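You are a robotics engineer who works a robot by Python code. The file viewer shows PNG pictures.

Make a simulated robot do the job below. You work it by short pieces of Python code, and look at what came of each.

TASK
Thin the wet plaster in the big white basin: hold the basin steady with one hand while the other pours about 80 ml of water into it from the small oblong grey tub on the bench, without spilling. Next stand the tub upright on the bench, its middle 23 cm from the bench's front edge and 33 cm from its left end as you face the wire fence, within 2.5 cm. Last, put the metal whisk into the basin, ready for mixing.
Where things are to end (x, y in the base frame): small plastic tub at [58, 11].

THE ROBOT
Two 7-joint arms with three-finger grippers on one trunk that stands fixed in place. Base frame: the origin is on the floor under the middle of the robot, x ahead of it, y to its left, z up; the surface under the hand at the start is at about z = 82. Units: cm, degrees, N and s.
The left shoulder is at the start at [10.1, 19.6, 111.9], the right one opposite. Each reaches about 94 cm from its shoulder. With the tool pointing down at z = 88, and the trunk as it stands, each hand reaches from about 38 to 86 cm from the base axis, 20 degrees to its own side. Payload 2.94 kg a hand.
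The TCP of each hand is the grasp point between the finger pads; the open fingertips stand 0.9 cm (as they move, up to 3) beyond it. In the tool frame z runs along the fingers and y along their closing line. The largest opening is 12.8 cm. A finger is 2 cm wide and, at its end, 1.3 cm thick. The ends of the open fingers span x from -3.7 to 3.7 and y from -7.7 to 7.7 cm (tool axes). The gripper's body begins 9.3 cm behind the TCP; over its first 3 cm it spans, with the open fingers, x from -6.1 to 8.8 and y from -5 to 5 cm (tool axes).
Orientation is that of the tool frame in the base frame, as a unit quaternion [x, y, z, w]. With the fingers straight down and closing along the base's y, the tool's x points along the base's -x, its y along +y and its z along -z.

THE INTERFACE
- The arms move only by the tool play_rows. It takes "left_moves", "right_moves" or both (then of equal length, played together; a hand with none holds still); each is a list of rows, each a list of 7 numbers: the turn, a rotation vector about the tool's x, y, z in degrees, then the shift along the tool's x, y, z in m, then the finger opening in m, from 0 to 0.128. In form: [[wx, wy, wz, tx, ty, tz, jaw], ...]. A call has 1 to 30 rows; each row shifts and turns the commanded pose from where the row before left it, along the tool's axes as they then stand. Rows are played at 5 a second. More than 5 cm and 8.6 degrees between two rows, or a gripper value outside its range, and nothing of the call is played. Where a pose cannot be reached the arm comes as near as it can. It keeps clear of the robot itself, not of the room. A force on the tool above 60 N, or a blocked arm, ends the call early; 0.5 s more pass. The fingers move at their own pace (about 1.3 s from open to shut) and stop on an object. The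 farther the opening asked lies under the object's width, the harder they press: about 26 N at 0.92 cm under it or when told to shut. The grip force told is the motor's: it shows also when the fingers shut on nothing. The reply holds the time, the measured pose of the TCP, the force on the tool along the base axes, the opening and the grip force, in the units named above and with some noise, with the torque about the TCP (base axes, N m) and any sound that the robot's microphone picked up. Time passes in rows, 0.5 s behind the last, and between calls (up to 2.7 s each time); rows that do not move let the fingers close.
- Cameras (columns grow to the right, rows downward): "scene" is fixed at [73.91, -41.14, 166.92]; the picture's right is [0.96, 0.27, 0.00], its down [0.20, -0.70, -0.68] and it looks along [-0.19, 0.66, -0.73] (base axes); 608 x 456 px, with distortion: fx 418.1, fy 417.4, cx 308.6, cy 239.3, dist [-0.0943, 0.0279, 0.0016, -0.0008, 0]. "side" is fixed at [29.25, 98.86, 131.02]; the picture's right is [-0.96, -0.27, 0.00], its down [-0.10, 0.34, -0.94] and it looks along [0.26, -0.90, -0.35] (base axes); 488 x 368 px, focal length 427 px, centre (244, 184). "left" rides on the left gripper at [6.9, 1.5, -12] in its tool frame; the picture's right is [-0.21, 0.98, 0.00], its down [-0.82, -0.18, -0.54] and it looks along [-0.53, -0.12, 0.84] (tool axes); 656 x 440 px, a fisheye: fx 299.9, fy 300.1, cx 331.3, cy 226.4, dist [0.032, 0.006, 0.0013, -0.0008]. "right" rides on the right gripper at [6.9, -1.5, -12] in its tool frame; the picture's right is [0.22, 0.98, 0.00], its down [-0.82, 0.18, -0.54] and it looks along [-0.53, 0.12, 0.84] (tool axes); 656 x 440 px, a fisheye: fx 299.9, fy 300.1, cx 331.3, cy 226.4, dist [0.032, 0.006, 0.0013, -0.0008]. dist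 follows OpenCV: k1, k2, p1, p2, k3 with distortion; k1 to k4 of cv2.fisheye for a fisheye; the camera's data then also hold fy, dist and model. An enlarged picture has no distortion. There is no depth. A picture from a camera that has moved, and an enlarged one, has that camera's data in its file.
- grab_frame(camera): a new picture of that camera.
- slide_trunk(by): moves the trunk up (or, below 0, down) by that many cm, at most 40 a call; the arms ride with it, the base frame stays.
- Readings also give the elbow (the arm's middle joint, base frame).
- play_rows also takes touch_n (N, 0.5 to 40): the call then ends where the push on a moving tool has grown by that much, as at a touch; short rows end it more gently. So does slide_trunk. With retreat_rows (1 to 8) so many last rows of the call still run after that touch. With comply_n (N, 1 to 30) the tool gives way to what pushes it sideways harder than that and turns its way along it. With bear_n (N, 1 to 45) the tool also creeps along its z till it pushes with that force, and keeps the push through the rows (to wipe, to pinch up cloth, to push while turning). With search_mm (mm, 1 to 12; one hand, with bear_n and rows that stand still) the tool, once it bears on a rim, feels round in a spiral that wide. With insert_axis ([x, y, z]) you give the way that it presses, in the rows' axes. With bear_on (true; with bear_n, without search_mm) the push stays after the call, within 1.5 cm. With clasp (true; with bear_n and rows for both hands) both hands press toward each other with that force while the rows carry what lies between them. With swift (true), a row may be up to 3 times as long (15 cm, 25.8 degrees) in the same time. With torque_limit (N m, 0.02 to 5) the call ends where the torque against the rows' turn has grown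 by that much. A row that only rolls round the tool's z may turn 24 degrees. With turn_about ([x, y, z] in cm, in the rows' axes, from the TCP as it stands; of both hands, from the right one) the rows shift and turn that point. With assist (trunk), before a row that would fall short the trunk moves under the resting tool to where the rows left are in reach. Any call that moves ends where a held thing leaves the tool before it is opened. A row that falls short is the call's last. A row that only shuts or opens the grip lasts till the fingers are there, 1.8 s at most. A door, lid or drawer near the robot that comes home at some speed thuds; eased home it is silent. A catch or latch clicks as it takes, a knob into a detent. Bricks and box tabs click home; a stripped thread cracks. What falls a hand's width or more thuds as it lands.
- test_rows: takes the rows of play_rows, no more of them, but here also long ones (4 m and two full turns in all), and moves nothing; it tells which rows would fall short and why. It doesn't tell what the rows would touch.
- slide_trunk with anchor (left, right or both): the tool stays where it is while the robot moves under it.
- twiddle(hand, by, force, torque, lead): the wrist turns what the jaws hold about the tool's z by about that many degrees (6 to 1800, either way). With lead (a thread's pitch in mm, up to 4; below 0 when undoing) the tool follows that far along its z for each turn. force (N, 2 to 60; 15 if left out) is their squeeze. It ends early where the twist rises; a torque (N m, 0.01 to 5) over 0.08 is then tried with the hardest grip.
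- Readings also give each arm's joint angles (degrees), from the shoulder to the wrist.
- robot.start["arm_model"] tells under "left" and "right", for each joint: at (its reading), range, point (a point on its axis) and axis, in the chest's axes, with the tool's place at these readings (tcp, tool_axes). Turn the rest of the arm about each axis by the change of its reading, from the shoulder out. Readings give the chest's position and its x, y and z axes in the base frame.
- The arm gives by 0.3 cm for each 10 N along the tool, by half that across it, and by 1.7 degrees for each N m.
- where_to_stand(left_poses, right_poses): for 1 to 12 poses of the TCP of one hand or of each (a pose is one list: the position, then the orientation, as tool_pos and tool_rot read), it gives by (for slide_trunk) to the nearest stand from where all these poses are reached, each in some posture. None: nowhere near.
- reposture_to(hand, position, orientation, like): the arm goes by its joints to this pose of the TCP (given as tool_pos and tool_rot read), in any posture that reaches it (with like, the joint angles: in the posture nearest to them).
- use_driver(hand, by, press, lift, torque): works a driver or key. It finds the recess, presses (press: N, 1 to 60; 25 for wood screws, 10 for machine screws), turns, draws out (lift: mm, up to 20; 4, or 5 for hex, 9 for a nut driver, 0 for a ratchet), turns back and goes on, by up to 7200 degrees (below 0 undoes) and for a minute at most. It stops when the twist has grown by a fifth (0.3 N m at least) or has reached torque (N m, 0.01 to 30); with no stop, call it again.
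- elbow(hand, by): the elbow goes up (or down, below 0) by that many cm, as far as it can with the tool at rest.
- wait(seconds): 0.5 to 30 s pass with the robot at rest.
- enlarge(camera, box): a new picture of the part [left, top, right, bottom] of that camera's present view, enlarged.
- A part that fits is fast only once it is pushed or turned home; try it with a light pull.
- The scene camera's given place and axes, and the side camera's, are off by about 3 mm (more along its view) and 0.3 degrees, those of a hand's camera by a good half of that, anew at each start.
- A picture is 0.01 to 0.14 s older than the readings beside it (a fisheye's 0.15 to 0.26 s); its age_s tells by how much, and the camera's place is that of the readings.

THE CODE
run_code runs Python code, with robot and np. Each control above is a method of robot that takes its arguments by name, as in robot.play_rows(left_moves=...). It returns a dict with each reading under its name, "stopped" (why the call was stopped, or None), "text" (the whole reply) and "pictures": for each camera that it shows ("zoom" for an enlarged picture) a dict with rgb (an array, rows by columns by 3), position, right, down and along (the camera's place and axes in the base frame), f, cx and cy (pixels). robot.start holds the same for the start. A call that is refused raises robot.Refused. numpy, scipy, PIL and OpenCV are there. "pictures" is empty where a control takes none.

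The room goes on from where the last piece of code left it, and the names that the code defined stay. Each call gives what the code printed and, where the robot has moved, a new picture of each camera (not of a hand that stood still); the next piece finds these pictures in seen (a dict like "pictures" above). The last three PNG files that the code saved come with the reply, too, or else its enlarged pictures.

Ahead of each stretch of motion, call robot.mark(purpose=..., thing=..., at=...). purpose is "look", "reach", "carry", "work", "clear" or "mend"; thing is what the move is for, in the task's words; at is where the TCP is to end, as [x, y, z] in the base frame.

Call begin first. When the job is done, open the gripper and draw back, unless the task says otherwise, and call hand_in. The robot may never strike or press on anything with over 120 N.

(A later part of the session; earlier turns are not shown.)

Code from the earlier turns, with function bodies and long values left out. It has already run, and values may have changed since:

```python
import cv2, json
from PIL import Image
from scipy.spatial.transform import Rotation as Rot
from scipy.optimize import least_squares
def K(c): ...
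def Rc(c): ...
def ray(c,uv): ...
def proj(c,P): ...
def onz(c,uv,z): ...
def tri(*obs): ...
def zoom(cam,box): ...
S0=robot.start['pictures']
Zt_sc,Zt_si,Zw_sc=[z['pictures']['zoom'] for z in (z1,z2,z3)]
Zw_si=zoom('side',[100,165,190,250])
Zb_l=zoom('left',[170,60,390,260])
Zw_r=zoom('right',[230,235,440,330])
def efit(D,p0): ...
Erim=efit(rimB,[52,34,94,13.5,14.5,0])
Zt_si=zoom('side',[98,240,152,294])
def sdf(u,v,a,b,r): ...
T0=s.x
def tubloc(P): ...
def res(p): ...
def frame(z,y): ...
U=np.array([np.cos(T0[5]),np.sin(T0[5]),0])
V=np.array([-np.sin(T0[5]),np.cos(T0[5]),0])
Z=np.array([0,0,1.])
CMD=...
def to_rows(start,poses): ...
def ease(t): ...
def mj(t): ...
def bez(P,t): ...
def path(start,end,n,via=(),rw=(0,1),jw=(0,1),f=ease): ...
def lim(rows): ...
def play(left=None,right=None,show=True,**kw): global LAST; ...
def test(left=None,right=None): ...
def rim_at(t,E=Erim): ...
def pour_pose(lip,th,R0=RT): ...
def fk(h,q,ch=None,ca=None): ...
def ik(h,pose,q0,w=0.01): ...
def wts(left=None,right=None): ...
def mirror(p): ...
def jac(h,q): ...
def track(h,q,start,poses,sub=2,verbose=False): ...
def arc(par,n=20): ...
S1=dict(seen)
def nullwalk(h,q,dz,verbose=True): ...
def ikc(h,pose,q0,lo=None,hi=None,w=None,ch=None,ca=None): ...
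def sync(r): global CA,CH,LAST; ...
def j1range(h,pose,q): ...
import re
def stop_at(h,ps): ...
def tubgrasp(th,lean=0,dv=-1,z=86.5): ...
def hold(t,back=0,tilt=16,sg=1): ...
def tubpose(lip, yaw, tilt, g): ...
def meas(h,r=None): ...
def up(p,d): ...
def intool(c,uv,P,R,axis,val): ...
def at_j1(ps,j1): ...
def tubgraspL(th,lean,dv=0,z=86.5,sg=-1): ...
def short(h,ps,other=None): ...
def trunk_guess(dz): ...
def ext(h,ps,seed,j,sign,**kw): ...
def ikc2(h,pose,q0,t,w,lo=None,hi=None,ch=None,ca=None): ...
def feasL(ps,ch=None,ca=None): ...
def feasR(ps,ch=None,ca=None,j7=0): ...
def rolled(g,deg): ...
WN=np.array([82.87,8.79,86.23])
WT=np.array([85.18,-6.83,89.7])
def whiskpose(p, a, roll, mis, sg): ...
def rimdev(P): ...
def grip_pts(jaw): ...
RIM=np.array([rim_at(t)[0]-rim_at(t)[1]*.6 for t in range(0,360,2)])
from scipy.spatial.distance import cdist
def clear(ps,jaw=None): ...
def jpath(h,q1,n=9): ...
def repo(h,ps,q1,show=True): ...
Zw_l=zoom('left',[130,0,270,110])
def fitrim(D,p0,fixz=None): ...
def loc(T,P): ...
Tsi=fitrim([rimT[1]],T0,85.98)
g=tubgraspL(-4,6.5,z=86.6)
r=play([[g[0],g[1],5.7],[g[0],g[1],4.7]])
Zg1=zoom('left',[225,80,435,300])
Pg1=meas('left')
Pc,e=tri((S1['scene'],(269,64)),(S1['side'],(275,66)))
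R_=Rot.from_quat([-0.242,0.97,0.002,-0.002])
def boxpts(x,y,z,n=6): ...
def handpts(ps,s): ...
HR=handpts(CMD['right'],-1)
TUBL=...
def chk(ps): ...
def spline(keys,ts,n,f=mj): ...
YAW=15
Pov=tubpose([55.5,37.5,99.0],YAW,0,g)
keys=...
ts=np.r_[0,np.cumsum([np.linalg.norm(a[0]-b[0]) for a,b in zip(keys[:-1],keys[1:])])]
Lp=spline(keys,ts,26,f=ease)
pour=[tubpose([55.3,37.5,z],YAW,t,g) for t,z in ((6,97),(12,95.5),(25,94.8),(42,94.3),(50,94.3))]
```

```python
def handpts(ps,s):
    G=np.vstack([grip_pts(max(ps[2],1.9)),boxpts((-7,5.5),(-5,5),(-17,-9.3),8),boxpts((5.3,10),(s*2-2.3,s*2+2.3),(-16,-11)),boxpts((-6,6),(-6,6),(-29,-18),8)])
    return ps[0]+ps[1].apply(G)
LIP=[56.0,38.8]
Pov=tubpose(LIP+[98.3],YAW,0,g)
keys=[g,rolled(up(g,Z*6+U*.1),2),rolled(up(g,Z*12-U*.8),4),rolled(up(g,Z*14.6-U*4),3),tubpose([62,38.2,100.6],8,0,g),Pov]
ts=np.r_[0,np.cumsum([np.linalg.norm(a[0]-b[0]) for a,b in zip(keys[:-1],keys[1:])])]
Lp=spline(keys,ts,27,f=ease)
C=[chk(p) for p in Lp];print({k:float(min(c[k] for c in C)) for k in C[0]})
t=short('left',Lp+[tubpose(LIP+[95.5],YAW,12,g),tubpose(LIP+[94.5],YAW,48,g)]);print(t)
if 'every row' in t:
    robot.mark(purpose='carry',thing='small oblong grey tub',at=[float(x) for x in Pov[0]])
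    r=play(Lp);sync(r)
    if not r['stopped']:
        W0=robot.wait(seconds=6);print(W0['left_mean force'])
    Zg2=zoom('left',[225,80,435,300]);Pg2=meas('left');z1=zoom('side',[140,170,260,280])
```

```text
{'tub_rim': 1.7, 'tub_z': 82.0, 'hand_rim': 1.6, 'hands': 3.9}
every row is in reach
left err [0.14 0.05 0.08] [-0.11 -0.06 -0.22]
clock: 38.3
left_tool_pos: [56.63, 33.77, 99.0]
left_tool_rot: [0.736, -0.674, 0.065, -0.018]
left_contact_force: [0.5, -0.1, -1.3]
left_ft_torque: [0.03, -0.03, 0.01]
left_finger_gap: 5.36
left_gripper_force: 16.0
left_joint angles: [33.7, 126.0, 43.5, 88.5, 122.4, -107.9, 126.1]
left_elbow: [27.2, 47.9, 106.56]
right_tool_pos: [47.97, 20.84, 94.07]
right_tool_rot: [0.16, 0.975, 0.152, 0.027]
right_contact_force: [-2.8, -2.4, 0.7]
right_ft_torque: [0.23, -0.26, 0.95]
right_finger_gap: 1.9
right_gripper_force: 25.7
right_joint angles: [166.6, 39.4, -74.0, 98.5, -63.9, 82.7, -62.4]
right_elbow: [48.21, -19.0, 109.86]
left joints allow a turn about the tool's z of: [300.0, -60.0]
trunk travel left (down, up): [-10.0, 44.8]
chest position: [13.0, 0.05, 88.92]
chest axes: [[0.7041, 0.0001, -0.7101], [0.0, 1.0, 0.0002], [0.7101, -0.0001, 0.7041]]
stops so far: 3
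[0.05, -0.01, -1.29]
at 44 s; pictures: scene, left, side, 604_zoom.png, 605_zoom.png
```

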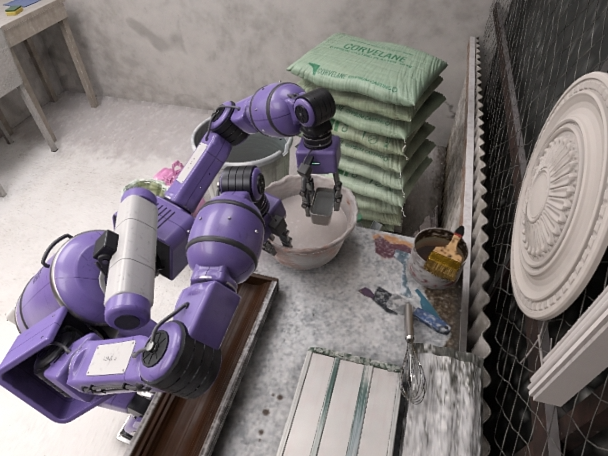

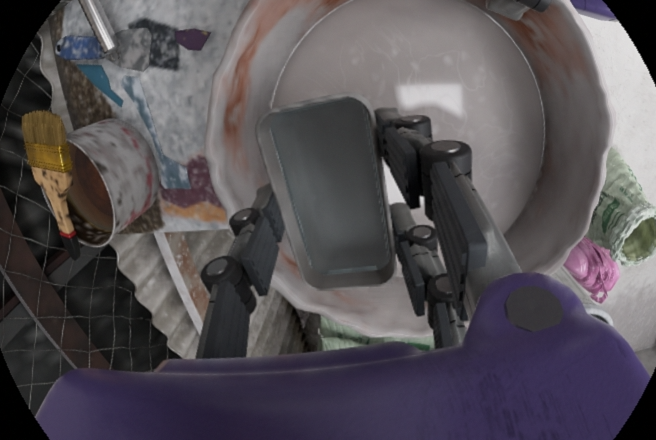

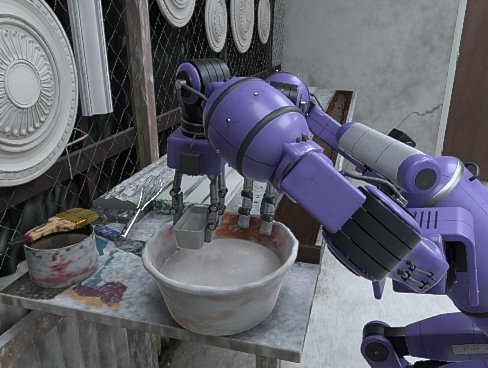

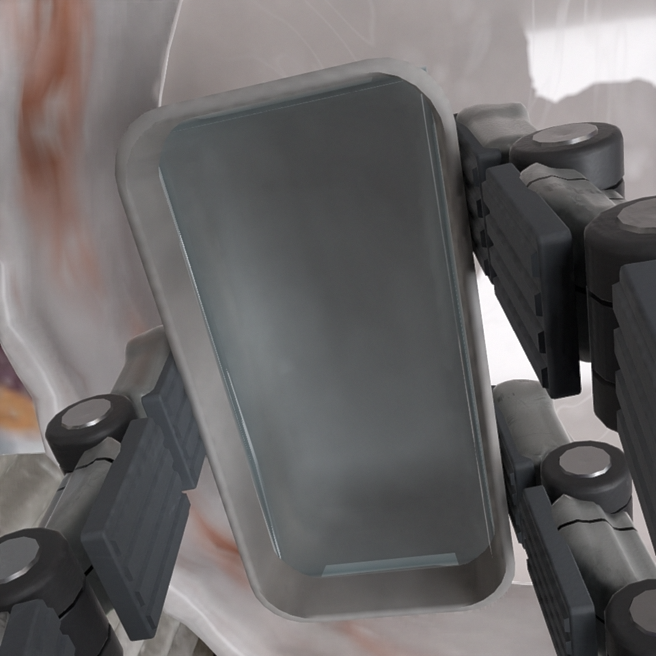

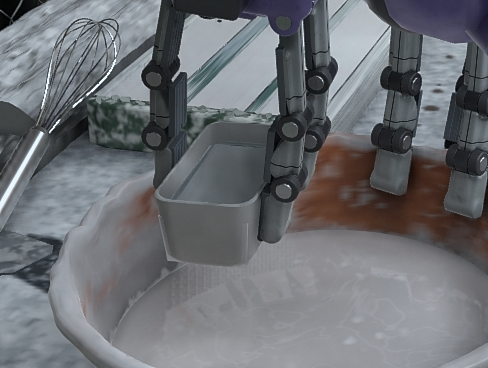

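```python
from scipy.interpolate import PchipInterpolator
zl=PchipInterpolator([0,6,12,25,42,55],[98.3,96.6,95.4,94.7,94.3,94.3])
def pp(t): return tubpose(LIP+[float(zl(t))],YAW,t,g)
ang=PchipInterpolator([-1,0,3,8,26,30,31],[0,0,3.5,11,33.5,36,36])
Lp=[pp(float(ang(i))) for i in range(1,31)]
t=short('left',Lp);print(t,min(chk(p)['tub_z'] for p in Lp))
if 'every row' in t:
    robot.mark(purpose='work',thing='small oblong grey tub',at=[float(x) for x in Lp[-1][0]])
    r=play(Lp);sync(r)
    Zp0=zoom('left',[225,80,435,300])
    W1=robot.wait(seconds=3);print(W1['left_mean force'])
    Zp1=zoom('left',[225,80,435,300]);Pp1=meas('left',W1);Zp1s=zoom('side',[145,200,245,300])
```

```text
every row is in reach 90.9
left err [-0.05 -0.12 -0.11] [ 0.23 -0.09  0.18]
clock: 50.6
left_tool_pos: [56.31, 34.94, 97.76]
left_tool_rot: [0.706, -0.619, 0.289, 0.187]
left_contact_force: [-0.3, 0.6, -0.7]
left_ft_torque: [-0.03, 0.02, 0.02]
left_finger_gap: 5.36
left_gripper_force: 15.0
left_joint angles: [37.3, 106.0, 45.5, 85.9, 134.9, -100.7, 127.1]
left_elbow: [25.45, 53.73, 95.61]
right_tool_pos: [47.96, 20.86, 94.07]
right_tool_rot: [0.16, 0.975, 0.152, 0.027]
right_contact_force: [-3.3, -1.2, 1.3]
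right_ft_torque: [0.24, -0.37, 0.87]
right_finger_gap: 1.9
right_gripper_force: 25.5
right_joint angles: [166.6, 39.3, -74.0, 98.5, -63.9, 82.7, -62.3]
right_elbow: [48.21, -19.0, 109.86]
left joints allow a turn about the tool's z of: [300.0, -40.0]
trunk travel left (down, up): [-10.0, 44.8]
chest position: [13.0, 0.05, 88.92]
chest axes: [[0.7041, 0.0001, -0.7101], [0.0, 1.0, 0.0002], [0.7101, -0.0001, 0.7041]]
stops so far: 3
[-0.06, 0.15, -1.0]
at 55 s; pictures: scene, left, side, 609_zoom.png, 611_zoom.png, 612_zoom.png
```

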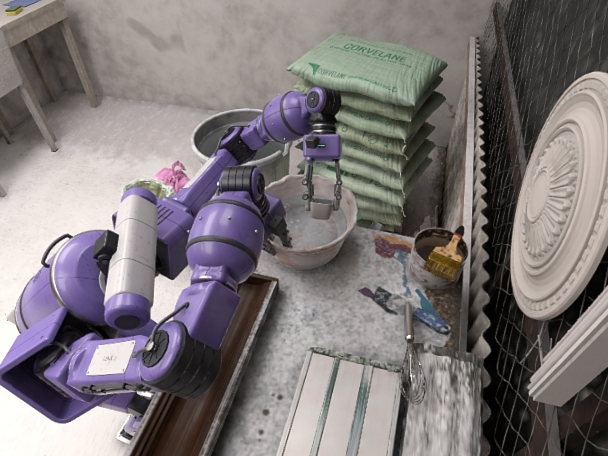

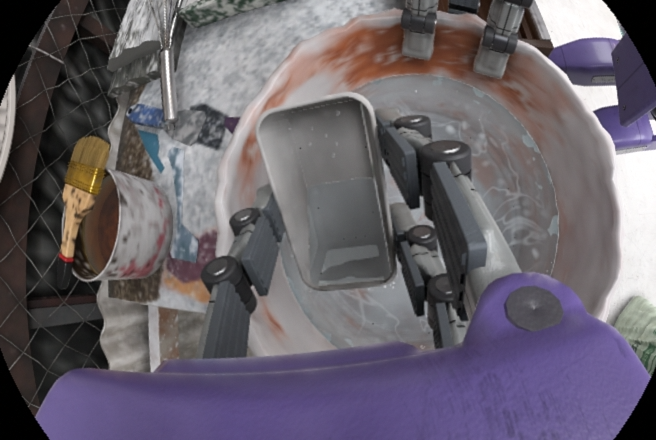

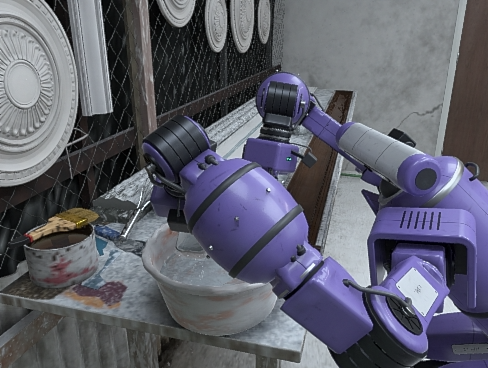

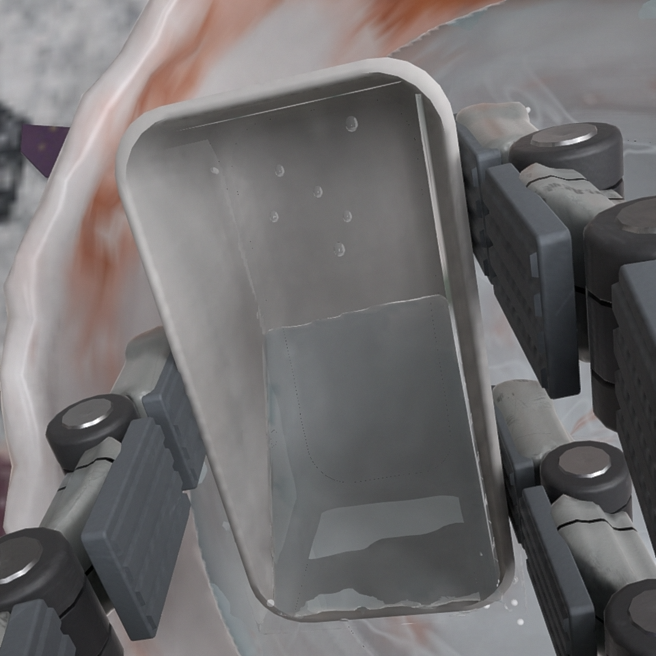

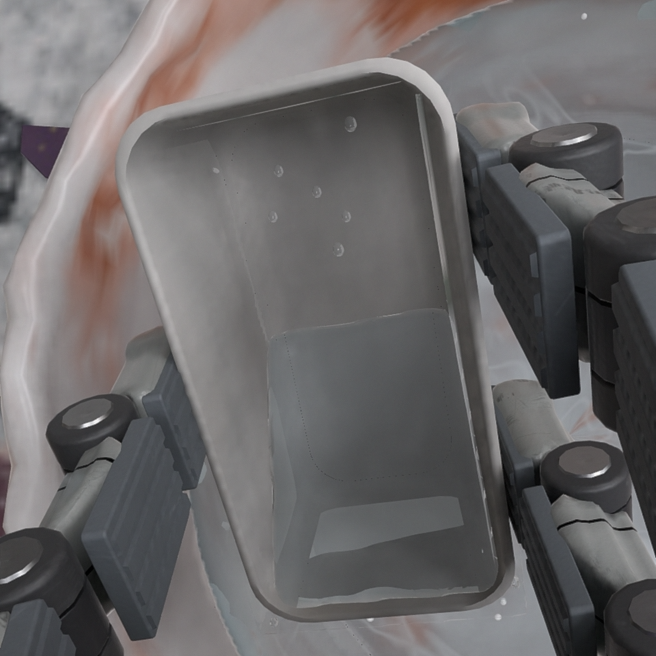

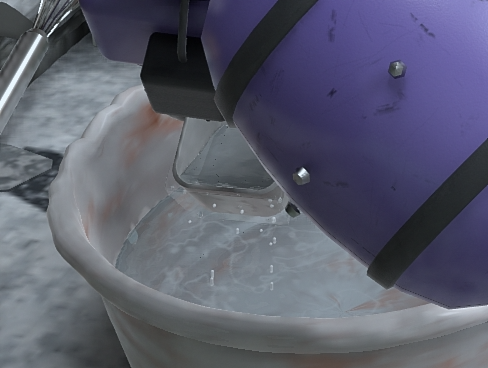

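```python
ptsg=[(116,170),(160,318),(205,450),(252,585),(275,613),(310,622),(400,616),(475,608),(505,595),(515,565),(490,370),(457,115),(430,72),(385,57),(270,80),(165,104),(130,127)]
Tg=fitrim([(Zg1,ptsg)],T0,85.98)
def vol(v0,th,zb=-3.74,n=300):
    # water wedge in the rectangular frustum; surface meets the floor at v0
    z=np.linspace(zb,0,n);f=(z-zb)/-zb;a=2.11+.31*f;b=4.58+.35*f
    vs=np.maximum(v0+(z-zb)/np.tan(np.radians(th)),-b)
    return np.trapezoid(2*a*np.clip(b-vs,0,None),z)
def vfull(zt=-1.06,zb=-3.74):
    z=np.linspace(zb,zt,200);f=(z-zb)/-zb;return np.trapezoid(4*(2.11+.31*f)*(4.58+.35*f),z)
print('full',vfull())
def tilt_of(P): 
    Q=P[1]*Pg1[1].inv();return np.degrees(-np.arcsin(Q.apply(V)[2])),np.degrees(np.arcsin(Q.apply(U)[2]))
th=tilt_of(Pp1);print(th)
for zb in (-3.65,-3.74,-3.85):
    E=[loc(Tg,onz(Zg1,uv,85.98+zb)) for uv in [(272,340),(300,329),(355,321),(440,308)]];v0=np.mean([e[1] for e in E[1:]])
    print(zb,E,'left',vol(v0,th[0],zb),'full',vfull(zb=zb),'head',(4.93-v0)*np.sin(np.radians(th[0]))+zb*np.cos(np.radians(th[0])))
print('floor outline',[loc(Tg,onz(Zg1,uv,85.98-3.74)) for uv in [(380,478),(300,420),(443,400)]])
for z in (-1.0,-1.06,-1.15): print('old surface',z,[loc(Tg,onz(Zg1,uv,85.98+z))[:2] for uv in [(390,571),(238,440),(427,66)]])
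```

```text
[72.43 31.24 85.98  2.71  5.18 -0.17  1.11] -9.525412289812198 0.030112381311525382
full 112.08473811353502
(np.float64(35.93088220761566), np.float64(-0.07637114039434699))
-3.65 [array([ 1.98,  0.18, -3.65]), array([ 1.3 ,  0.03, -3.65]), array([ 0.06,  0.04, -3.65]), array([-1.78,  0.05, -3.65])] left 35.46394214265127 full 108.23883256311979 head -0.08653283019111546
-3.74 [array([ 2.01,  0.21, -3.74]), array([ 1.32,  0.06, -3.74]), array([ 0.08,  0.08, -3.74]), array([-1.77,  0.08, -3.74])] left 34.832850116850835 full 112.08473811353502 head -0.17886761825570918
-3.85 [array([ 2.04,  0.26, -3.85]), array([ 1.35,  0.1 , -3.85]), array([ 0.1 ,  0.12, -3.85]), array([-1.76,  0.12, -3.85])] left 34.07921126061814 full 116.78746594848529 head -0.29172124811243805
floor outline [array([ 0.28,  4.12, -3.74]), array([ 1.85,  2.29, -3.74]), array([-1.51,  2.26, -3.74])]
old surface -1.0 [array([-0.03,  4.8 ]), array([2.42, 1.17]), array([-2.35, -4.83])]
old surface -1.06 [array([-0.02,  4.85]), array([2.44, 1.2 ]), array([-2.35, -4.82])]
old surface -1.15 [array([0.  , 4.92]), array([2.48, 1.25]), array([-2.34, -4.82])]
at 55 s; pictures: none, as the robot has not moved
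```

```python
TH=40.3
Lp=[pp(36+(TH-36)*ease(i/6)) for i in range(1,7)]
back=[pp(TH*(1-ease(i/14))) for i in range(1,15)]
t=short('left',Lp+back);print(t)
if 'every row' in t:
    robot.mark(purpose='work',thing='small oblong grey tub',at=[float(x) for x in Lp[-1][0]])
    r=play(Lp,show=False);print(r['stopped'],r['left_elbow'],r['right_contact_force'])
    W2=robot.wait(seconds=2.5)
    Zp2=zoom('left',[225,80,435,300]);Pp2=meas('left',W2)
    robot.mark(purpose='work',thing='small oblong grey tub',at=[float(x) for x in back[-1][0]])
    r=play(back);sync(r)
    W3=robot.wait(seconds=6);print(W2['left_mean force'],W3['left_mean force'])
    Zp3=zoom('left',[225,80,435,300]);Pp3=meas('left',W3);Zp3s=zoom('side',[165,195,225,255])
```

```text
every row is in reach
None [25.72, 54.24, 94.38] [-3.7, -2.3, -0.6]
left err [-0.03 -0.   -0.04] [ 0.2  -0.04 -0.04]
clock: 63.8
left_tool_pos: [56.46, 33.72, 98.88]
left_tool_rot: [0.737, -0.673, 0.063, -0.02]
left_contact_force: [-1.0, -1.4, -1.6]
left_ft_torque: [0.0, 0.0, -0.01]
left_finger_gap: 5.36
left_gripper_force: 14.7
left_joint angles: [35.1, 126.1, 42.0, 89.0, 122.7, -107.7, 126.3]
left_elbow: [26.75, 48.46, 106.72]
right_tool_pos: [47.95, 20.86, 94.07]
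right_tool_rot: [0.161, 0.975, 0.152, 0.027]
right_contact_force: [-3.4, -1.2, 0.0]
right_ft_torque: [0.21, -0.38, 0.83]
right_finger_gap: 1.9
right_gripper_force: 25.4
right_joint angles: [166.6, 39.3, -74.0, 98.4, -63.9, 82.8, -62.3]
right_elbow: [48.21, -19.0, 109.86]
left joints allow a turn about the tool's z of: [300.0, -60.0]
trunk travel left (down, up): [-10.0, 44.8]
chest position: [12.99, 0.05, 88.92]
chest axes: [[0.7041, 0.0001, -0.7101], [0.0, 1.0, 0.0001], [0.7101, -0.0001, 0.7041]]
stops so far: 3
[-0.04, -0.04, -0.61] [-0.07, -0.04, -0.63]
at 70 s; pictures: scene, left, side, 617_zoom.png, 620_zoom.png, 621_zoom.png
```

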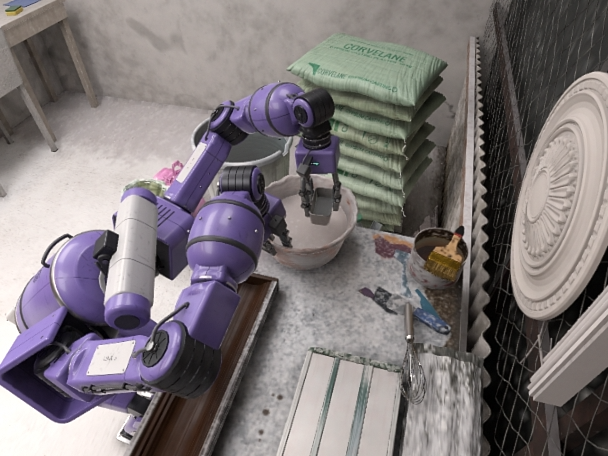

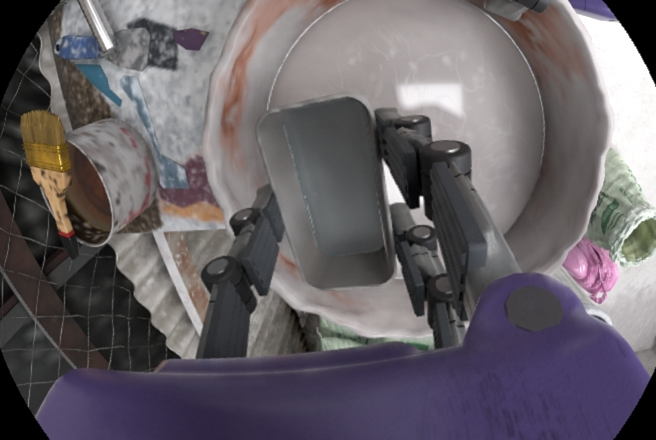

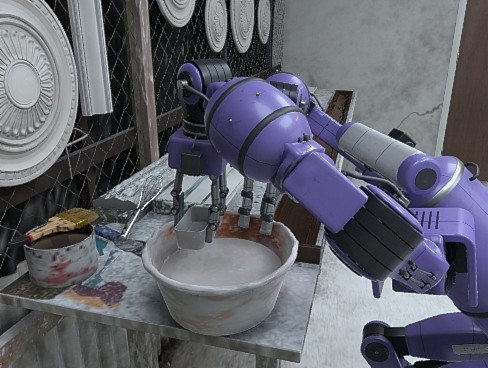

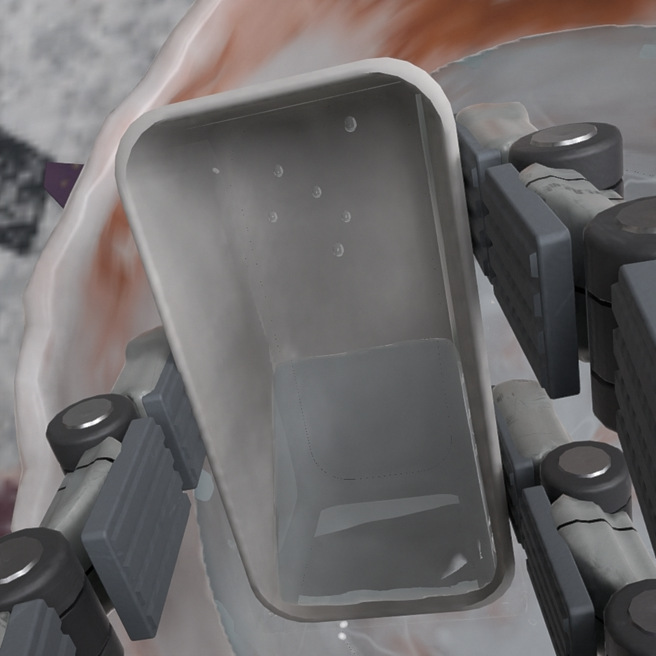

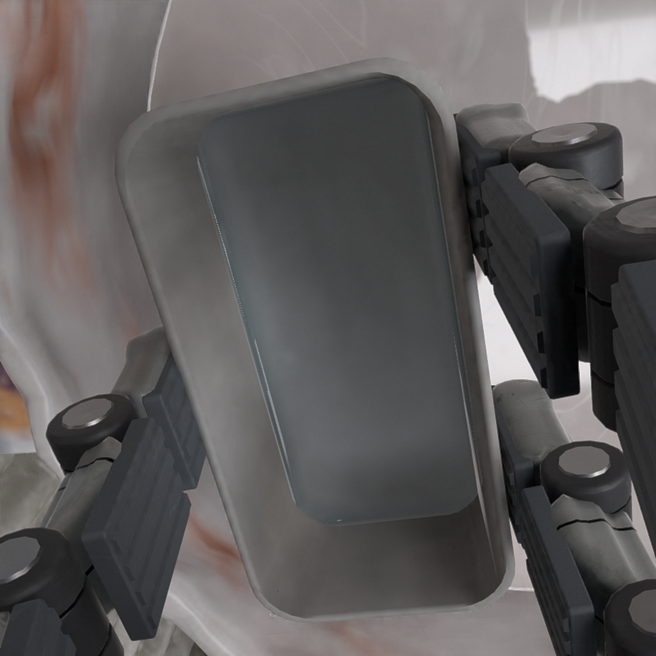

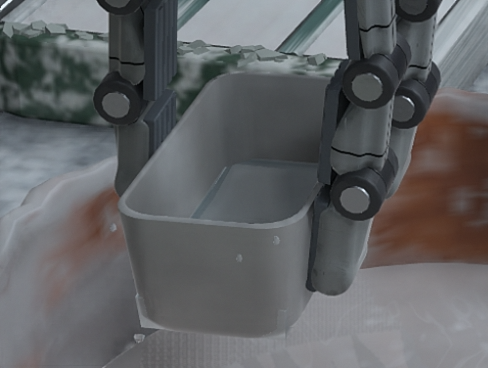

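```python
from scipy.optimize import brentq
def level(uv,ax):
    f=lambda z: abs(loc(Tg,onz(Zg1,uv,85.98+z))[ax])-((2.11+.31*(z+3.74)/3.74+.1) if ax==0 else (4.58+.35*(z+3.74)/3.74))
    return brentq(f,-3.9,0)
for uv,ax in (((390,571),1),((238,440),0),((390,519),1),((262,380),0)):
    z=level(uv,ax);print(uv,round(z,2),round(vfull(z),1))
v0=loc(Tg,onz(Zg1,(365,348),85.98-3.74))[1];print('wedge',v0,tilt_of(Pp2),vol(v0,tilt_of(Pp2)[0]))
print('weight change ml',(W0['left_mean force'][2]-W3['left_mean force'][2])/9.81*1000)
# whisk
Zw_sc2=zoom('scene',[365,290,455,410]);Zw_si2=zoom('side',[105,170,180,245])
print('handle dia',np.linalg.norm(onz(Zw_sc,(260,100),84.5)-onz(Zw_sc,(291,99),84.5)))
print(tri((Zw_sc,(273,53)),(Zw_si,(147,318)),(Zw_r,(389,314)),(Zw_l,(460,415))))
print('bench edges',onz(Zb_l,(441,33),81.9),onz(Zb_l,(45,137),81.9),onz(Zb_l,(570,640),81.9),onz(S0['right'],(200,42),81.9))
```

```text
(390, 571) -1.04 112.9
(238, 440) -1.04 112.9
(390, 519) -2.77 38.6
(262, 380) -3.06 26.7
wedge 0.7335717504637812 (np.float64(40.27629854858043), np.float64(0.09482259414377063)) 30.06215549306809
weight change ml -67.2782874617737
handle dia 2.048599785239189
(array([81.54, 19.47, 83.53]), [0.27, 0.35, 0.06, 0.42])
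bench edges [35.3  43.68 81.9 ] [35.2  16.66 81.9 ] [85.67 43.62 81.9 ] [ 35.62 -20.75  81.9 ]
at 70 s; pictures: 623_zoom.png, 624_zoom.png
```

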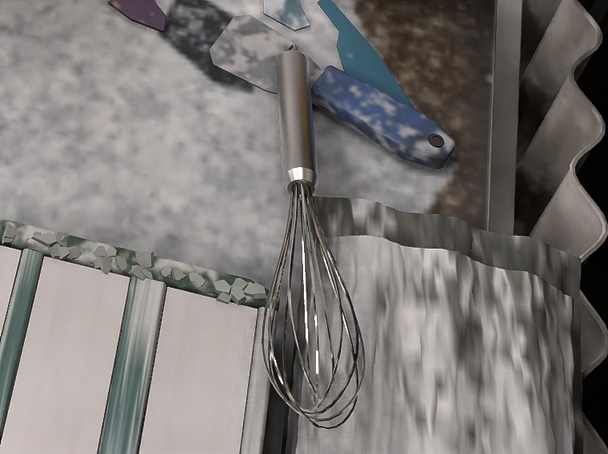

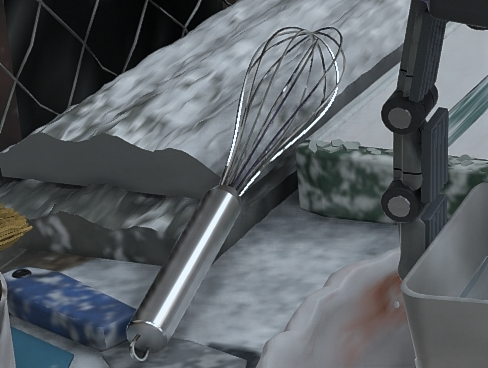

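```python
Zq=zoom('side',[170,215,215,255])
Q=Pp3[1]*Pg1[1].inv();c3=Pp3[0]+Q.apply(Tg[:3]-Pg1[0]);yaw3=np.arctan2(*Q.apply(U)[[1,0]])
Ts=fitrim([(Zp3s,[(118,205),(135,217),(200,224),(270,228),(297,220),(160,145),(210,80),(240,73),(300,75)])],[*c3,2.69,5.19,yaw3,1.14],c3[2]);print(c3)
def draw(c,T,levels,box,s=4):
    im=cv2.resize(c['rgb'][box[1]:box[3],box[0]:box[2]],None,fx=s,fy=s,interpolation=cv2.INTER_CUBIC);im=np.clip((im-40.)*2,0,255).astype(np.uint8).copy()
    c_,s_=np.cos(T[5]),np.sin(T[5])
    for z,col in levels:
        f=(z+3.74)/3.74
        for su in (1,-1):
            for sv in (1,-1):
                u=su*(2.11+.31*f);v=sv*(4.58+.35*f);uv=proj(c,T[:3]+[c_*u-s_*v,s_*u+c_*v,z])[0]
                cv2.circle(im,(int((uv[0]-box[0]+.5)*s),int((uv[1]-box[1]+.5)*s)),3,col,-1)
    return im
Image.fromarray(draw(Zp3s,Ts,[(-3.74,(255,0,0)),(-2.93,(0,255,0)),(-2.7,(0,0,255))],[100,140,340,350])).save('lv.png')
Image.fromarray(draw(Zt_si,Tsi,[(-3.74,(255,0,0)),(-1.06,(0,255,0))],[90,140,330,350])).save('lv0.png')
```

```text
[56.44 34.21 98.27  2.7   5.17  0.09  1.3 ] 5.42371321473588 0.05100415259864555
[56.45 33.61 98.27]
at 70 s; pictures: lv.png, lv0.png
```

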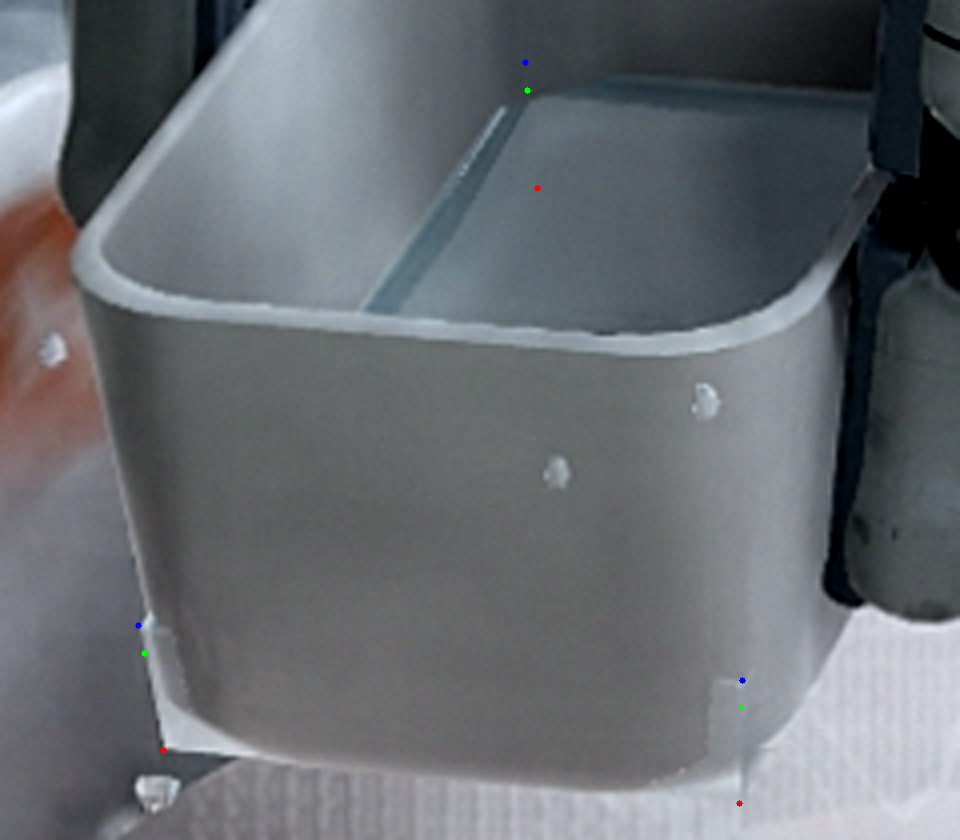

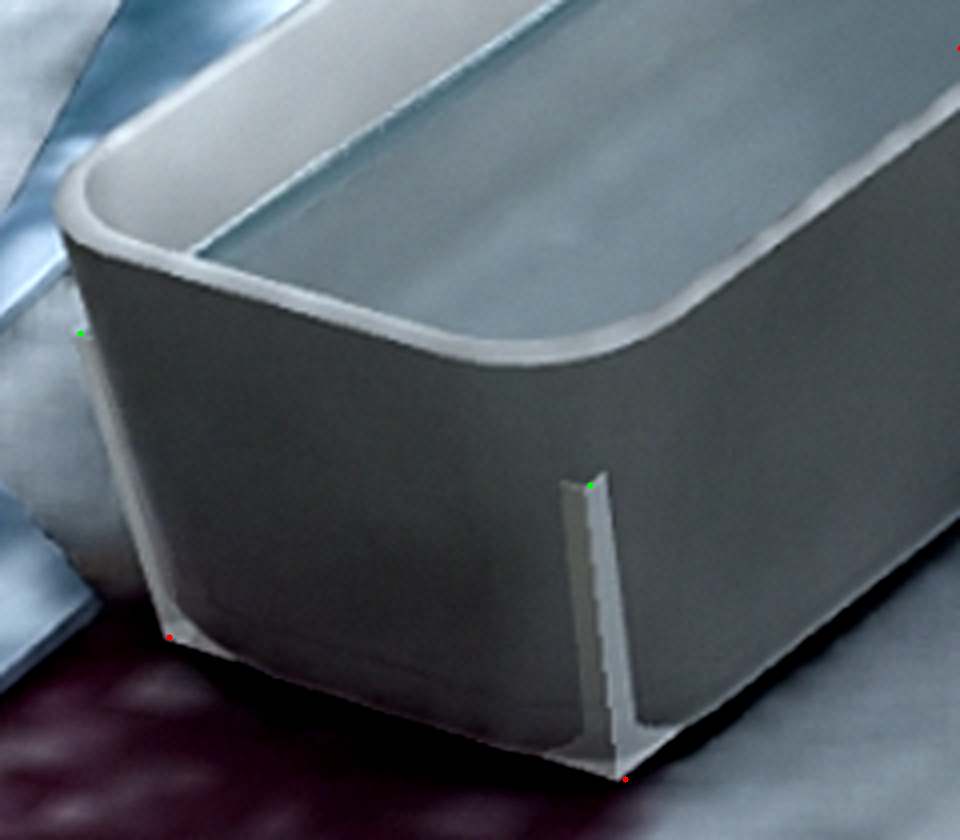

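```python
TH=47.5
ang=PchipInterpolator([-1,0,3,12,19,20],[0,0,6,38.5,TH,TH])
Lp=[pp(float(ang(i))) for i in range(1,20)]
Ptop=tubpose(LIP+[99.5],YAW,0,g)
back=[]
for i in range(1,15):
    a=TH*(1-ease(i/14));back.append(tubpose(LIP+[94.3+5.2*ease((i-3)/11)],YAW,a,g))
t=short('left',Lp+back[1::2]);C=[chk(p) for p in Lp+back];print(t,{k:float(min(c[k] for c in C)) for k in C[0]})
if 'every row' in t:
    robot.mark(purpose='work',thing='small oblong grey tub',at=[float(x) for x in Lp[-1][0]])
    r=play(Lp,show=False);print(r['stopped'],r['left_elbow'],r['right_contact_force'])
    W4=robot.wait(seconds=2.5)
    Zp4=zoom('left',[225,80,435,300]);Pp4=meas('left',W4)
    robot.mark(purpose='work',thing='small oblong grey tub',at=[float(x) for x in back[-1][0]])
    r=play(back);sync(r)
    W5=robot.wait(seconds=2);print(W4['left_mean force'],W5['left_mean force'])
    Zp5=zoom('left',[225,80,435,300]);Pp5=meas('left',W5);Zp5s=zoom('side',[165,190,225,250])
```

```text
every row is in reach {'tub_rim': 2.9, 'tub_z': 90.9, 'hand_rim': 3.6, 'hands': 3.9}
None [25.36, 54.48, 92.2] [-3.1, -1.6, 0.4]
left err [-0.07  0.08  0.06] [ 0.04 -0.05 -0.05]
clock: 79.9
left_tool_pos: [56.42, 33.8, 100.18]
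left_tool_rot: [0.737, -0.673, 0.064, -0.019]
left_contact_force: [0.6, -0.6, -1.4]
left_ft_torque: [0.01, 0.0, -0.03]
left_finger_gap: 5.36
left_gripper_force: 15.0
left_joint angles: [34.1, 127.3, 43.3, 86.5, 123.2, -108.8, 125.3]
left_elbow: [27.11, 47.67, 107.3]
right_tool_pos: [47.95, 20.86, 94.07]
right_tool_rot: [0.161, 0.975, 0.152, 0.027]
right_contact_force: [-3.6, -0.2, 0.4]
right_ft_torque: [0.18, -0.28, 0.82]
right_finger_gap: 1.9
right_gripper_force: 25.7
right_joint angles: [166.6, 39.3, -74.0, 98.4, -64.0, 82.8, -62.2]
right_elbow: [48.31, -19.09, 110.17]
left joints allow a turn about the tool's z of: [300.0, -50.0]
trunk travel left (down, up): [-10.0, 44.8]
chest position: [12.98, 0.04, 88.94]
chest axes: [[0.7043, 0.0002, -0.7099], [0.0, 1.0, 0.0002], [0.7099, -0.0001, 0.7043]]
stops so far: 3
[0.14, 0.13, -0.45] [-0.06, -0.08, -0.64]
at 82 s; pictures: scene, left, side, 629_zoom.png, 632_zoom.png, 633_zoom.png
```

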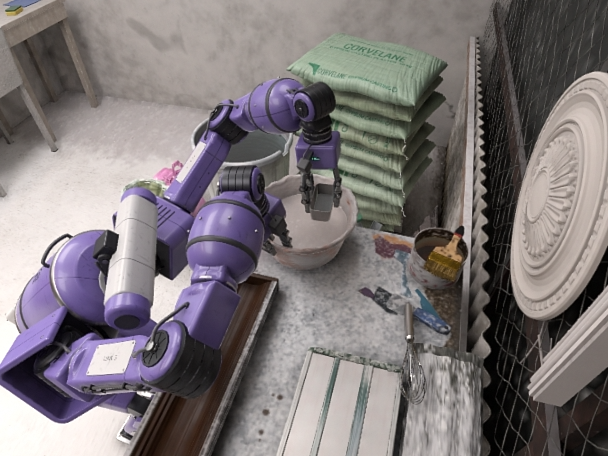

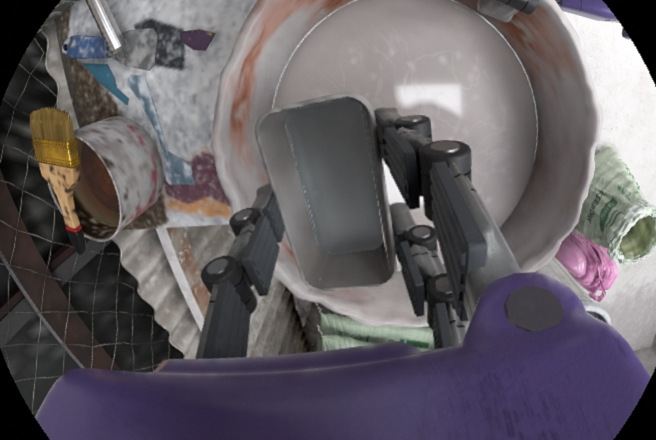

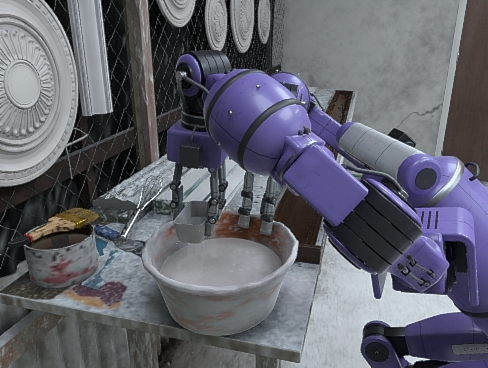

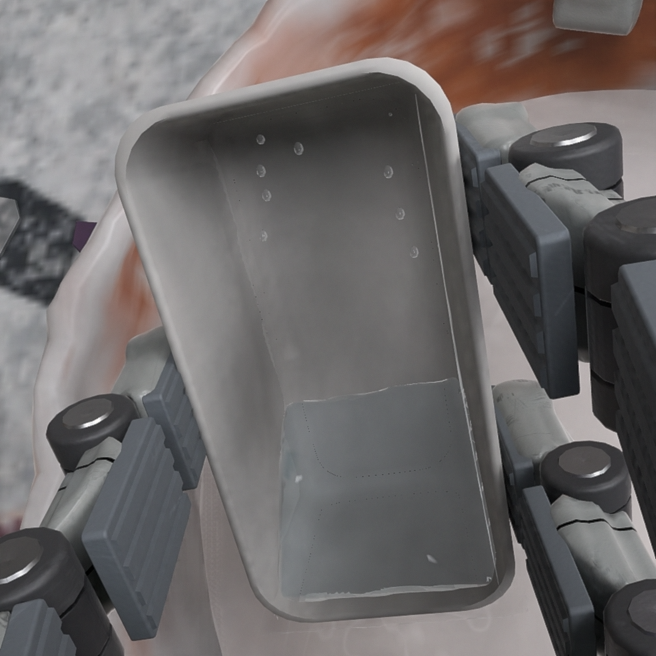

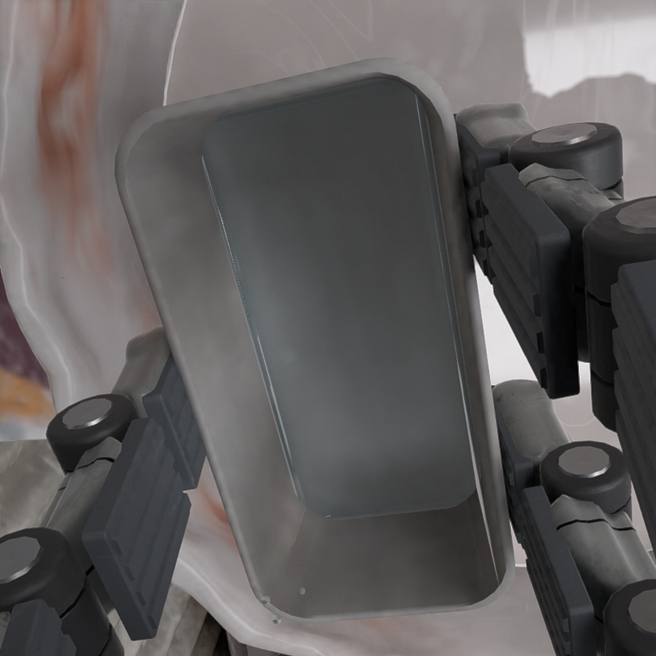

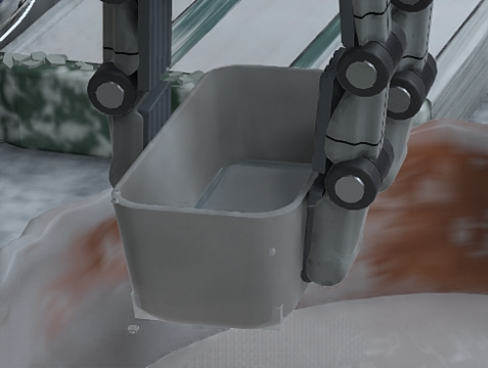

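```python
z=level((390,513),1);print('level',z,'poured',vfull(-1.04)-vfull(z))
WB=np.array([81.56,19.55,83.47]);WA=(WT-WB)/np.linalg.norm(WT-WB);WH=(WN-WB)/np.linalg.norm(WN-WB)
print('slab corners',tri((Zw_sc,(299,189)),(Zw_r,(268,306))),onz(Zw_l,(185,117),81.9),onz(Zw_l,(0,275),81.9),'mould corner',tri((Zw_sc,(246,278)),(Zw_si,(281,150))))
Laway=[np.array([56,55,100.]),CMD['left'][1],4.7]
def stop2(ps):
    t=robot.test_rows(right_moves=to_rows(CMD['right'],[CMD['right']]+ps),left_moves=to_rows(CMD['left'],[Laway]*(len(ps)+1)))['text']
    if 'right hand' not in t: return None,t
    t=t[t.index('right hand'):]
    m=re.search(r'\(row (\d+): (.*?); short by ([\d.]+) cm',t);k=int(m[1])-2;d=float(m[3])
    a=ps[k-1] if k else CMD['right'];b=ps[k];L=np.linalg.norm(b[0]-a[0]);f=1-d/L
    return [a[0]+(b[0]-a[0])*f,Rot.from_rotvec((b[1]*a[1].inv()).as_rotvec()*f)*a[1],a[2]],t
RU=frame(-Z,[1,0,0])
for x,z in ((70,83),(60,88),(52,88),(44,88),(52,97)):
    s,t=stop2([[np.array([x,-5,95.]),RU,4],[np.array([x,-5,z*1.]),RU,4],[np.array([x,30,z*1.]),RU,4]])
    print(s[0],at_j1(s,166.5),at_j1(s,169.9),t[28:90])
```

```text
level -2.987578180002009 poured 83.2436789085688
slab corners (array([84.12, 10.01, 82.59]), [0.42, 0.42]) [85.95  9.62 81.9 ] [94.76  9.57 81.9 ] mould corner (array([81.93,  1.9 , 86.  ]), [0.45, 0.45])
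[70.  12.6 83. ] (array([ 166.,   31., -111.,   62.,  -50.,   85.,  -34.]), np.float64(0.0)) (array([ 170.,   29., -118.,   62.,  -43.,   82.,  -37.]), np.float64(0.0))  row 4 (row 4: the arm would meet the robot's body; short by 1
[60.  17.3 88. ] (array([166.,  32., -92.,  74., -58.,  92., -15.]), np.float64(0.0)) (array([170.,  32., -98.,  74., -53.,  89., -17.]), np.float64(0.0))  row 4 (row 4: the arm would meet the robot's body; short by 1
[52.  18.7 88. ] (array([167.,  33., -85.,  87., -58.,  92.,  -1.]), np.float64(0.0)) (array([170.,  33., -90.,  87., -55.,  89.,  -3.]), np.float64(0.0))  row 4 (row 4: the arm would meet the robot's body; short by 1
[44.  18.3 88. ] (array([167.,  33., -79.,  99., -58.,  91.,  12.]), np.float64(0.0)) (array([170.,  34., -83.,  99., -55.,  88.,  10.]), np.float64(0.0))  row 4 (row 4: the arm would meet the robot's body; short by 1
[52.  16.2 97. ] (array([167.,  34., -73.,  80., -60., 106.,  -2.]), np.float64(0.0)) (array([170.,  35., -79.,  80., -56., 103.,  -4.]), np.float64(0.0))  row 4 (row 4: the arm would meet the robot's body; short by 1
at 82 s; pictures: scene, side
```

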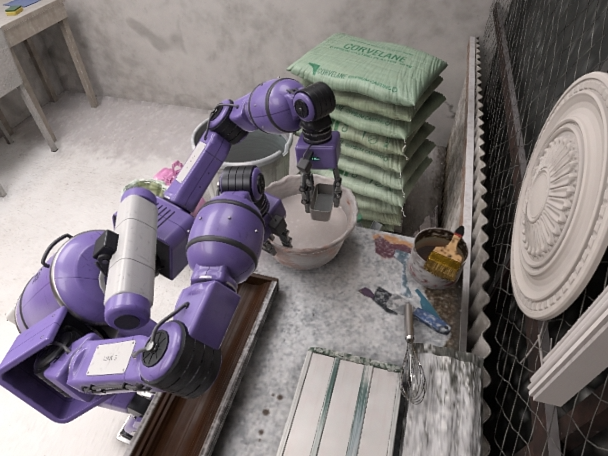

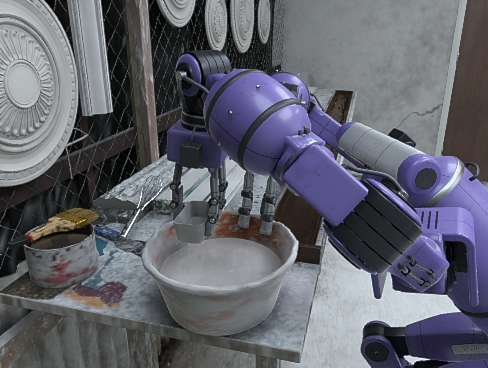

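```python
RLO={0:166.4,1:0};RHI={0:166.8}
def fR(ps,j7=-20):
    q,e=ikc('right',ps,[166.6,35,-100,70,-60,60,j7],lo=RLO,hi=RHI,w=[.0005]*7);return np.round(q),round(e,1)
def wpose(butt,a,s,roll,mis,d=1.15,tip=2.85):
    dn=-Z+a*a[2];dn/=np.linalg.norm(dn);dn=Rot.from_rotvec(a*np.radians(roll)).apply(dn)
    z=dn*np.cos(np.radians(mis))-a*np.sin(np.radians(mis))
    return [butt+a*s-z*(tip-d),frame(z,np.cross(a,z)),4.2]
for mis in (5,12,20):
    for roll in (28,33,38,43):
        ps=wpose(WB,WH,6.3,roll,mis);P=ps[0]+ps[1].apply(grip_pts(4.0))
        print(mis,roll,'wrist',ps[0]-23.8*ps[1].as_matrix()[:,2],fR(ps),'low',round(P[:,2].min(),2))
print(ps[1].as_matrix())
prof=PchipInterpolator([0,11.2,11.6,16,20,22,24.5,26.5,27.4],[1.08,1.08,.7,1.6,2.7,2.95,2.6,1.6,0])
def wsurf(butt,a,n=16):
    e1=np.cross(a,Z);e1/=np.linalg.norm(e1);e2=np.cross(a,e1)
    return np.array([butt+a*s+prof(s)*(e1*np.cos(t)+e2*np.sin(t)) for s in np.r_[np.arange(0,26.6,.75),26.9,27.4] for t in np.linspace(0,2*np.pi,n,endpoint=False)])
def wallgap(P):
    c_,s_=np.cos(Erim[5]),np.sin(Erim[5]);d=P-Erim[:3];u=c_*d[:,0]+s_*d[:,1];v=-s_*d[:,0]+c_*d[:,1]
    a=11.18+(P[:,2]-88.7)*.262;b=12.2+(P[:,2]-88.7)*.29
    return (1-np.hypot(u/a,v/b))*11
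def rest(t,dyaw=0,zb=82.4):
    P,n=rim_at(t);c=P-n*.95+Z*.45;h=Erim[:3]-P;h[2]=0;h/=np.linalg.norm(h);h=Rot.from_euler('z',dyaw,degrees=True).apply(h)
    def geo(x):
        a=h*np.cos(x[0])-Z*np.sin(x[0]);upv=h*np.sin(x[0])+Z*np.cos(x[0]);return c+upv*1.08-a*x[1],a
    def res(x):
        S=wsurf(*geo(x));S=S[S[:,2]<90];return [S[:,2].min()-zb,wallgap(S).min()]
    x=least_squares(res,[.5,3]).x;return (*geo(x),np.degrees(x[0]),x[1])
for t in (0,-15,-30,-45,-60):
    b,a,ph,ov=rest(t);print('t',t,b,round(ph),round(ov,1))
    for mis in (5,12,20):
        for roll in (-20,-30,-40,20,30,40):
            ps=wpose(b,a,6.3,roll,mis)
            if (ps[0]-23.8*ps[1].as_matrix()[:,2])[1]<21: print('   ',mis,roll,ps[0]-23.8*ps[1].as_matrix()[:,2],fR(ps,-100),clear(ps,3.8)[0])
```

```text
5 28 wrist [ 70.05  15.4  107.31] (array([ 167.,   26., -112.,   56.,  -74.,   74.,  -42.]), np.float64(0.0)) low 82.27
5 33 wrist [ 68.19  14.9  106.22] (array([ 167.,   29., -110.,   64.,  -82.,   71.,  -36.]), np.float64(0.0)) low 82.08
5 38 wrist [ 66.44  14.36 104.97] (array([ 167.,   32., -109.,   71.,  -89.,   68.,  -30.]), np.float64(0.0)) low 81.9
5 43 wrist [ 64.81  13.81 103.58] (array([ 167.,   34., -109.,   77.,  -97.,   66.,  -24.]), np.float64(0.0)) low 81.75
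12 28 wrist [ 70.64  12.37 107.67] (array([ 166.,   31., -111.,   60.,  -72.,   69.,  -44.]), np.float64(0.0)) low 82.38
12 33 wrist [ 68.81  11.87 106.6 ] (array([ 167.,   34., -110.,   67.,  -79.,   65.,  -39.]), np.float64(0.0)) low 82.18
12 38 wrist [ 67.09  11.35 105.38] (array([ 167.,   36., -109.,   74.,  -86.,   62.,  -33.]), np.float64(0.0)) low 82.0
12 43 wrist [ 65.49  10.8  104.01] (array([ 167.,   38., -109.,   79.,  -94.,   59.,  -27.]), np.float64(0.0)) low 81.84
20 28 wrist [ 71.52   8.92 107.68] (array([ 166.,   35., -111.,   63.,  -66.,   63.,  -48.]), np.float64(0.0)) low 82.38
20 33 wrist [ 69.76   8.44 106.65] (array([ 166.,   38., -110.,   70.,  -73.,   59.,  -43.]), np.float64(0.0)) low 82.21
20 38 wrist [ 68.11   7.94 105.48] (array([ 167.,   40., -110.,   76.,  -81.,   54.,  -38.]), np.float64(0.0)) low 82.06
20 43 wrist [ 66.57   7.42 104.16] (array([ 167.,   42., -110.,   81.,  -89.,   51.,  -32.]), np.float64(0.0)) low 81.93
[[-0.35  0.71  0.62]
 [ 0.94  0.26  0.24]
 [ 0.01  0.66 -0.75]]
t 0 [65.93 35.98 96.42] 28 2.4
    5 -40 [ 51.41  17.69 109.56] (array([167.,  35., -88.,  92., -88.,  44.,  87.]), np.float64(0.0)) -0.52
    12 -40 [ 48.84  17.67 107.79] (array([ 166.,   35.,  -88.,   97., -104.,   45.,  102.]), np.float64(0.0)) -0.5
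    20 -40 [ 46.12  17.96 105.52] (array([ 166.,   34.,  -89.,  102., -119.,   50.,  117.]), np.float64(0.0)) -0.52
t -15 [65.83 31.86 96.35] 28 2.2
    5 -40 [ 46.79  18.4  109.54] (array([ 166.,   34.,  -84.,   97., -103.,   59.,  112.]), np.float64(0.0)) -0.46
    12 -40 [ 44.31  19.1  107.78] (array([ 166.,   32.,  -84.,  101., -113.,   64.,  121.]), np.float64(0.0)) -0.52
    20 -40 [ 41.78  20.15 105.52] (array([ 166.,   30.,  -85.,  104., -122.,   70.,  129.]), np.float64(0.0)) -0.47
t -30 [64.58 28.06 96.17] 27 1.9
    5 -40 [ 42.67  20.31 109.5 ] (array([ 166.,   30.,  -81.,   99., -108.,   76.,  128.]), np.float64(0.0)) -0.07
t -45 [62.43 24.93 95.93] 27 1.4
t -60 [59.7  22.61 95.7 ] 26 0.9
at 82 s; pictures: none, as the robot has not moved
```

```python
out=[]
for t in (-20,-30,-40,-50,-60,-135,-145,-155,-165):
    for dy in (10,20,28):
        sgn=1 if t>-90 else -1
        b,a,ph,ov=rest(t,dy*sgn)
        for mis in (14,20):
            for roll in (20,25,30,35,40):
                ps=wpose(b,a,6.5,-roll*sgn,mis);w=ps[0]-23.8*ps[1].as_matrix()[:,2];c=clear(ps,3.8)
                if w[1]<18 and c[0]>-.3:
                    print(t,dy,'pitch',round(ph),'over',round(ov,1),'|',mis,roll,w,fR(ps,100*sgn),c[0],c[1]);break
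```

```text
-20 10 pitch 29 over 2.6 | 14 40 [ 44.62  16.49 107.16] (array([ 167.,   36.,  -86.,  105., -114.,   59.,  120.]), np.float64(0.0)) -0.28 [3.9 1.9 2.9]
-20 10 pitch 29 over 2.6 | 20 40 [ 42.7   17.15 105.42] (array([ 167.,   35.,  -87.,  108., -123.,   64.,  127.]), np.float64(0.0)) -0.25 [3.9 3.2 1.9]
-20 28 pitch 33 over 5.3 | 14 25 [ 48.21  16.31 110.12] (array([ 167.,   37.,  -85.,   98., -104.,   58.,   92.]), np.float64(0.0)) 0.1 [-1.5  3.7 -0.6]
-30 28 pitch 33 over 5.4 | 14 25 [ 45.19  17.17 110.11] (array([ 167.,   35.,  -83.,  101., -108.,   70.,  103.]), np.float64(0.0)) 0.07 [-1.5  3.7 -0.6]
-30 28 pitch 33 over 5.4 | 20 30 [ 44.03  15.58 107.32] (array([ 167.,   38.,  -85.,  107., -119.,   66.,  113.]), np.float64(0.0)) -0.26 [ -6.1   4.  -10.3]
-40 28 pitch 33 over 5.5 | 14 30 [ 42.76  16.49 109.27] (array([ 167.,   36.,  -82.,  106., -112.,   76.,  115.]), np.float64(0.0)) -0.11 [-1.5  3.7 -1.1]
-165 10 pitch 29 over 2.7 | 14 40 [ 61.5   17.85 107.16] (array([ 166.,   31., -100.,   75.,    2.,   73., -127.]), np.float64(0.0)) -0.17 [ -6.1  -5.  -12.3]
-165 20 pitch 30 over 3.8 | 14 30 [ 59.68  17.84 109.32] (array([ 166.,   32.,  -95.,   76.,   -5.,   73., -112.]), np.float64(0.0)) -0.13 [ 1.2 -3.2  0.9]
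-165 20 pitch 30 over 3.8 | 20 35 [ 61.07  16.55 106.48] (array([ 166.,   33., -100.,   78.,    5.,   71., -121.]), np.float64(0.0)) -0.23 [ -5.11  -5.   -10.3 ]
at 82 s; pictures: none, as the robot has not moved
```

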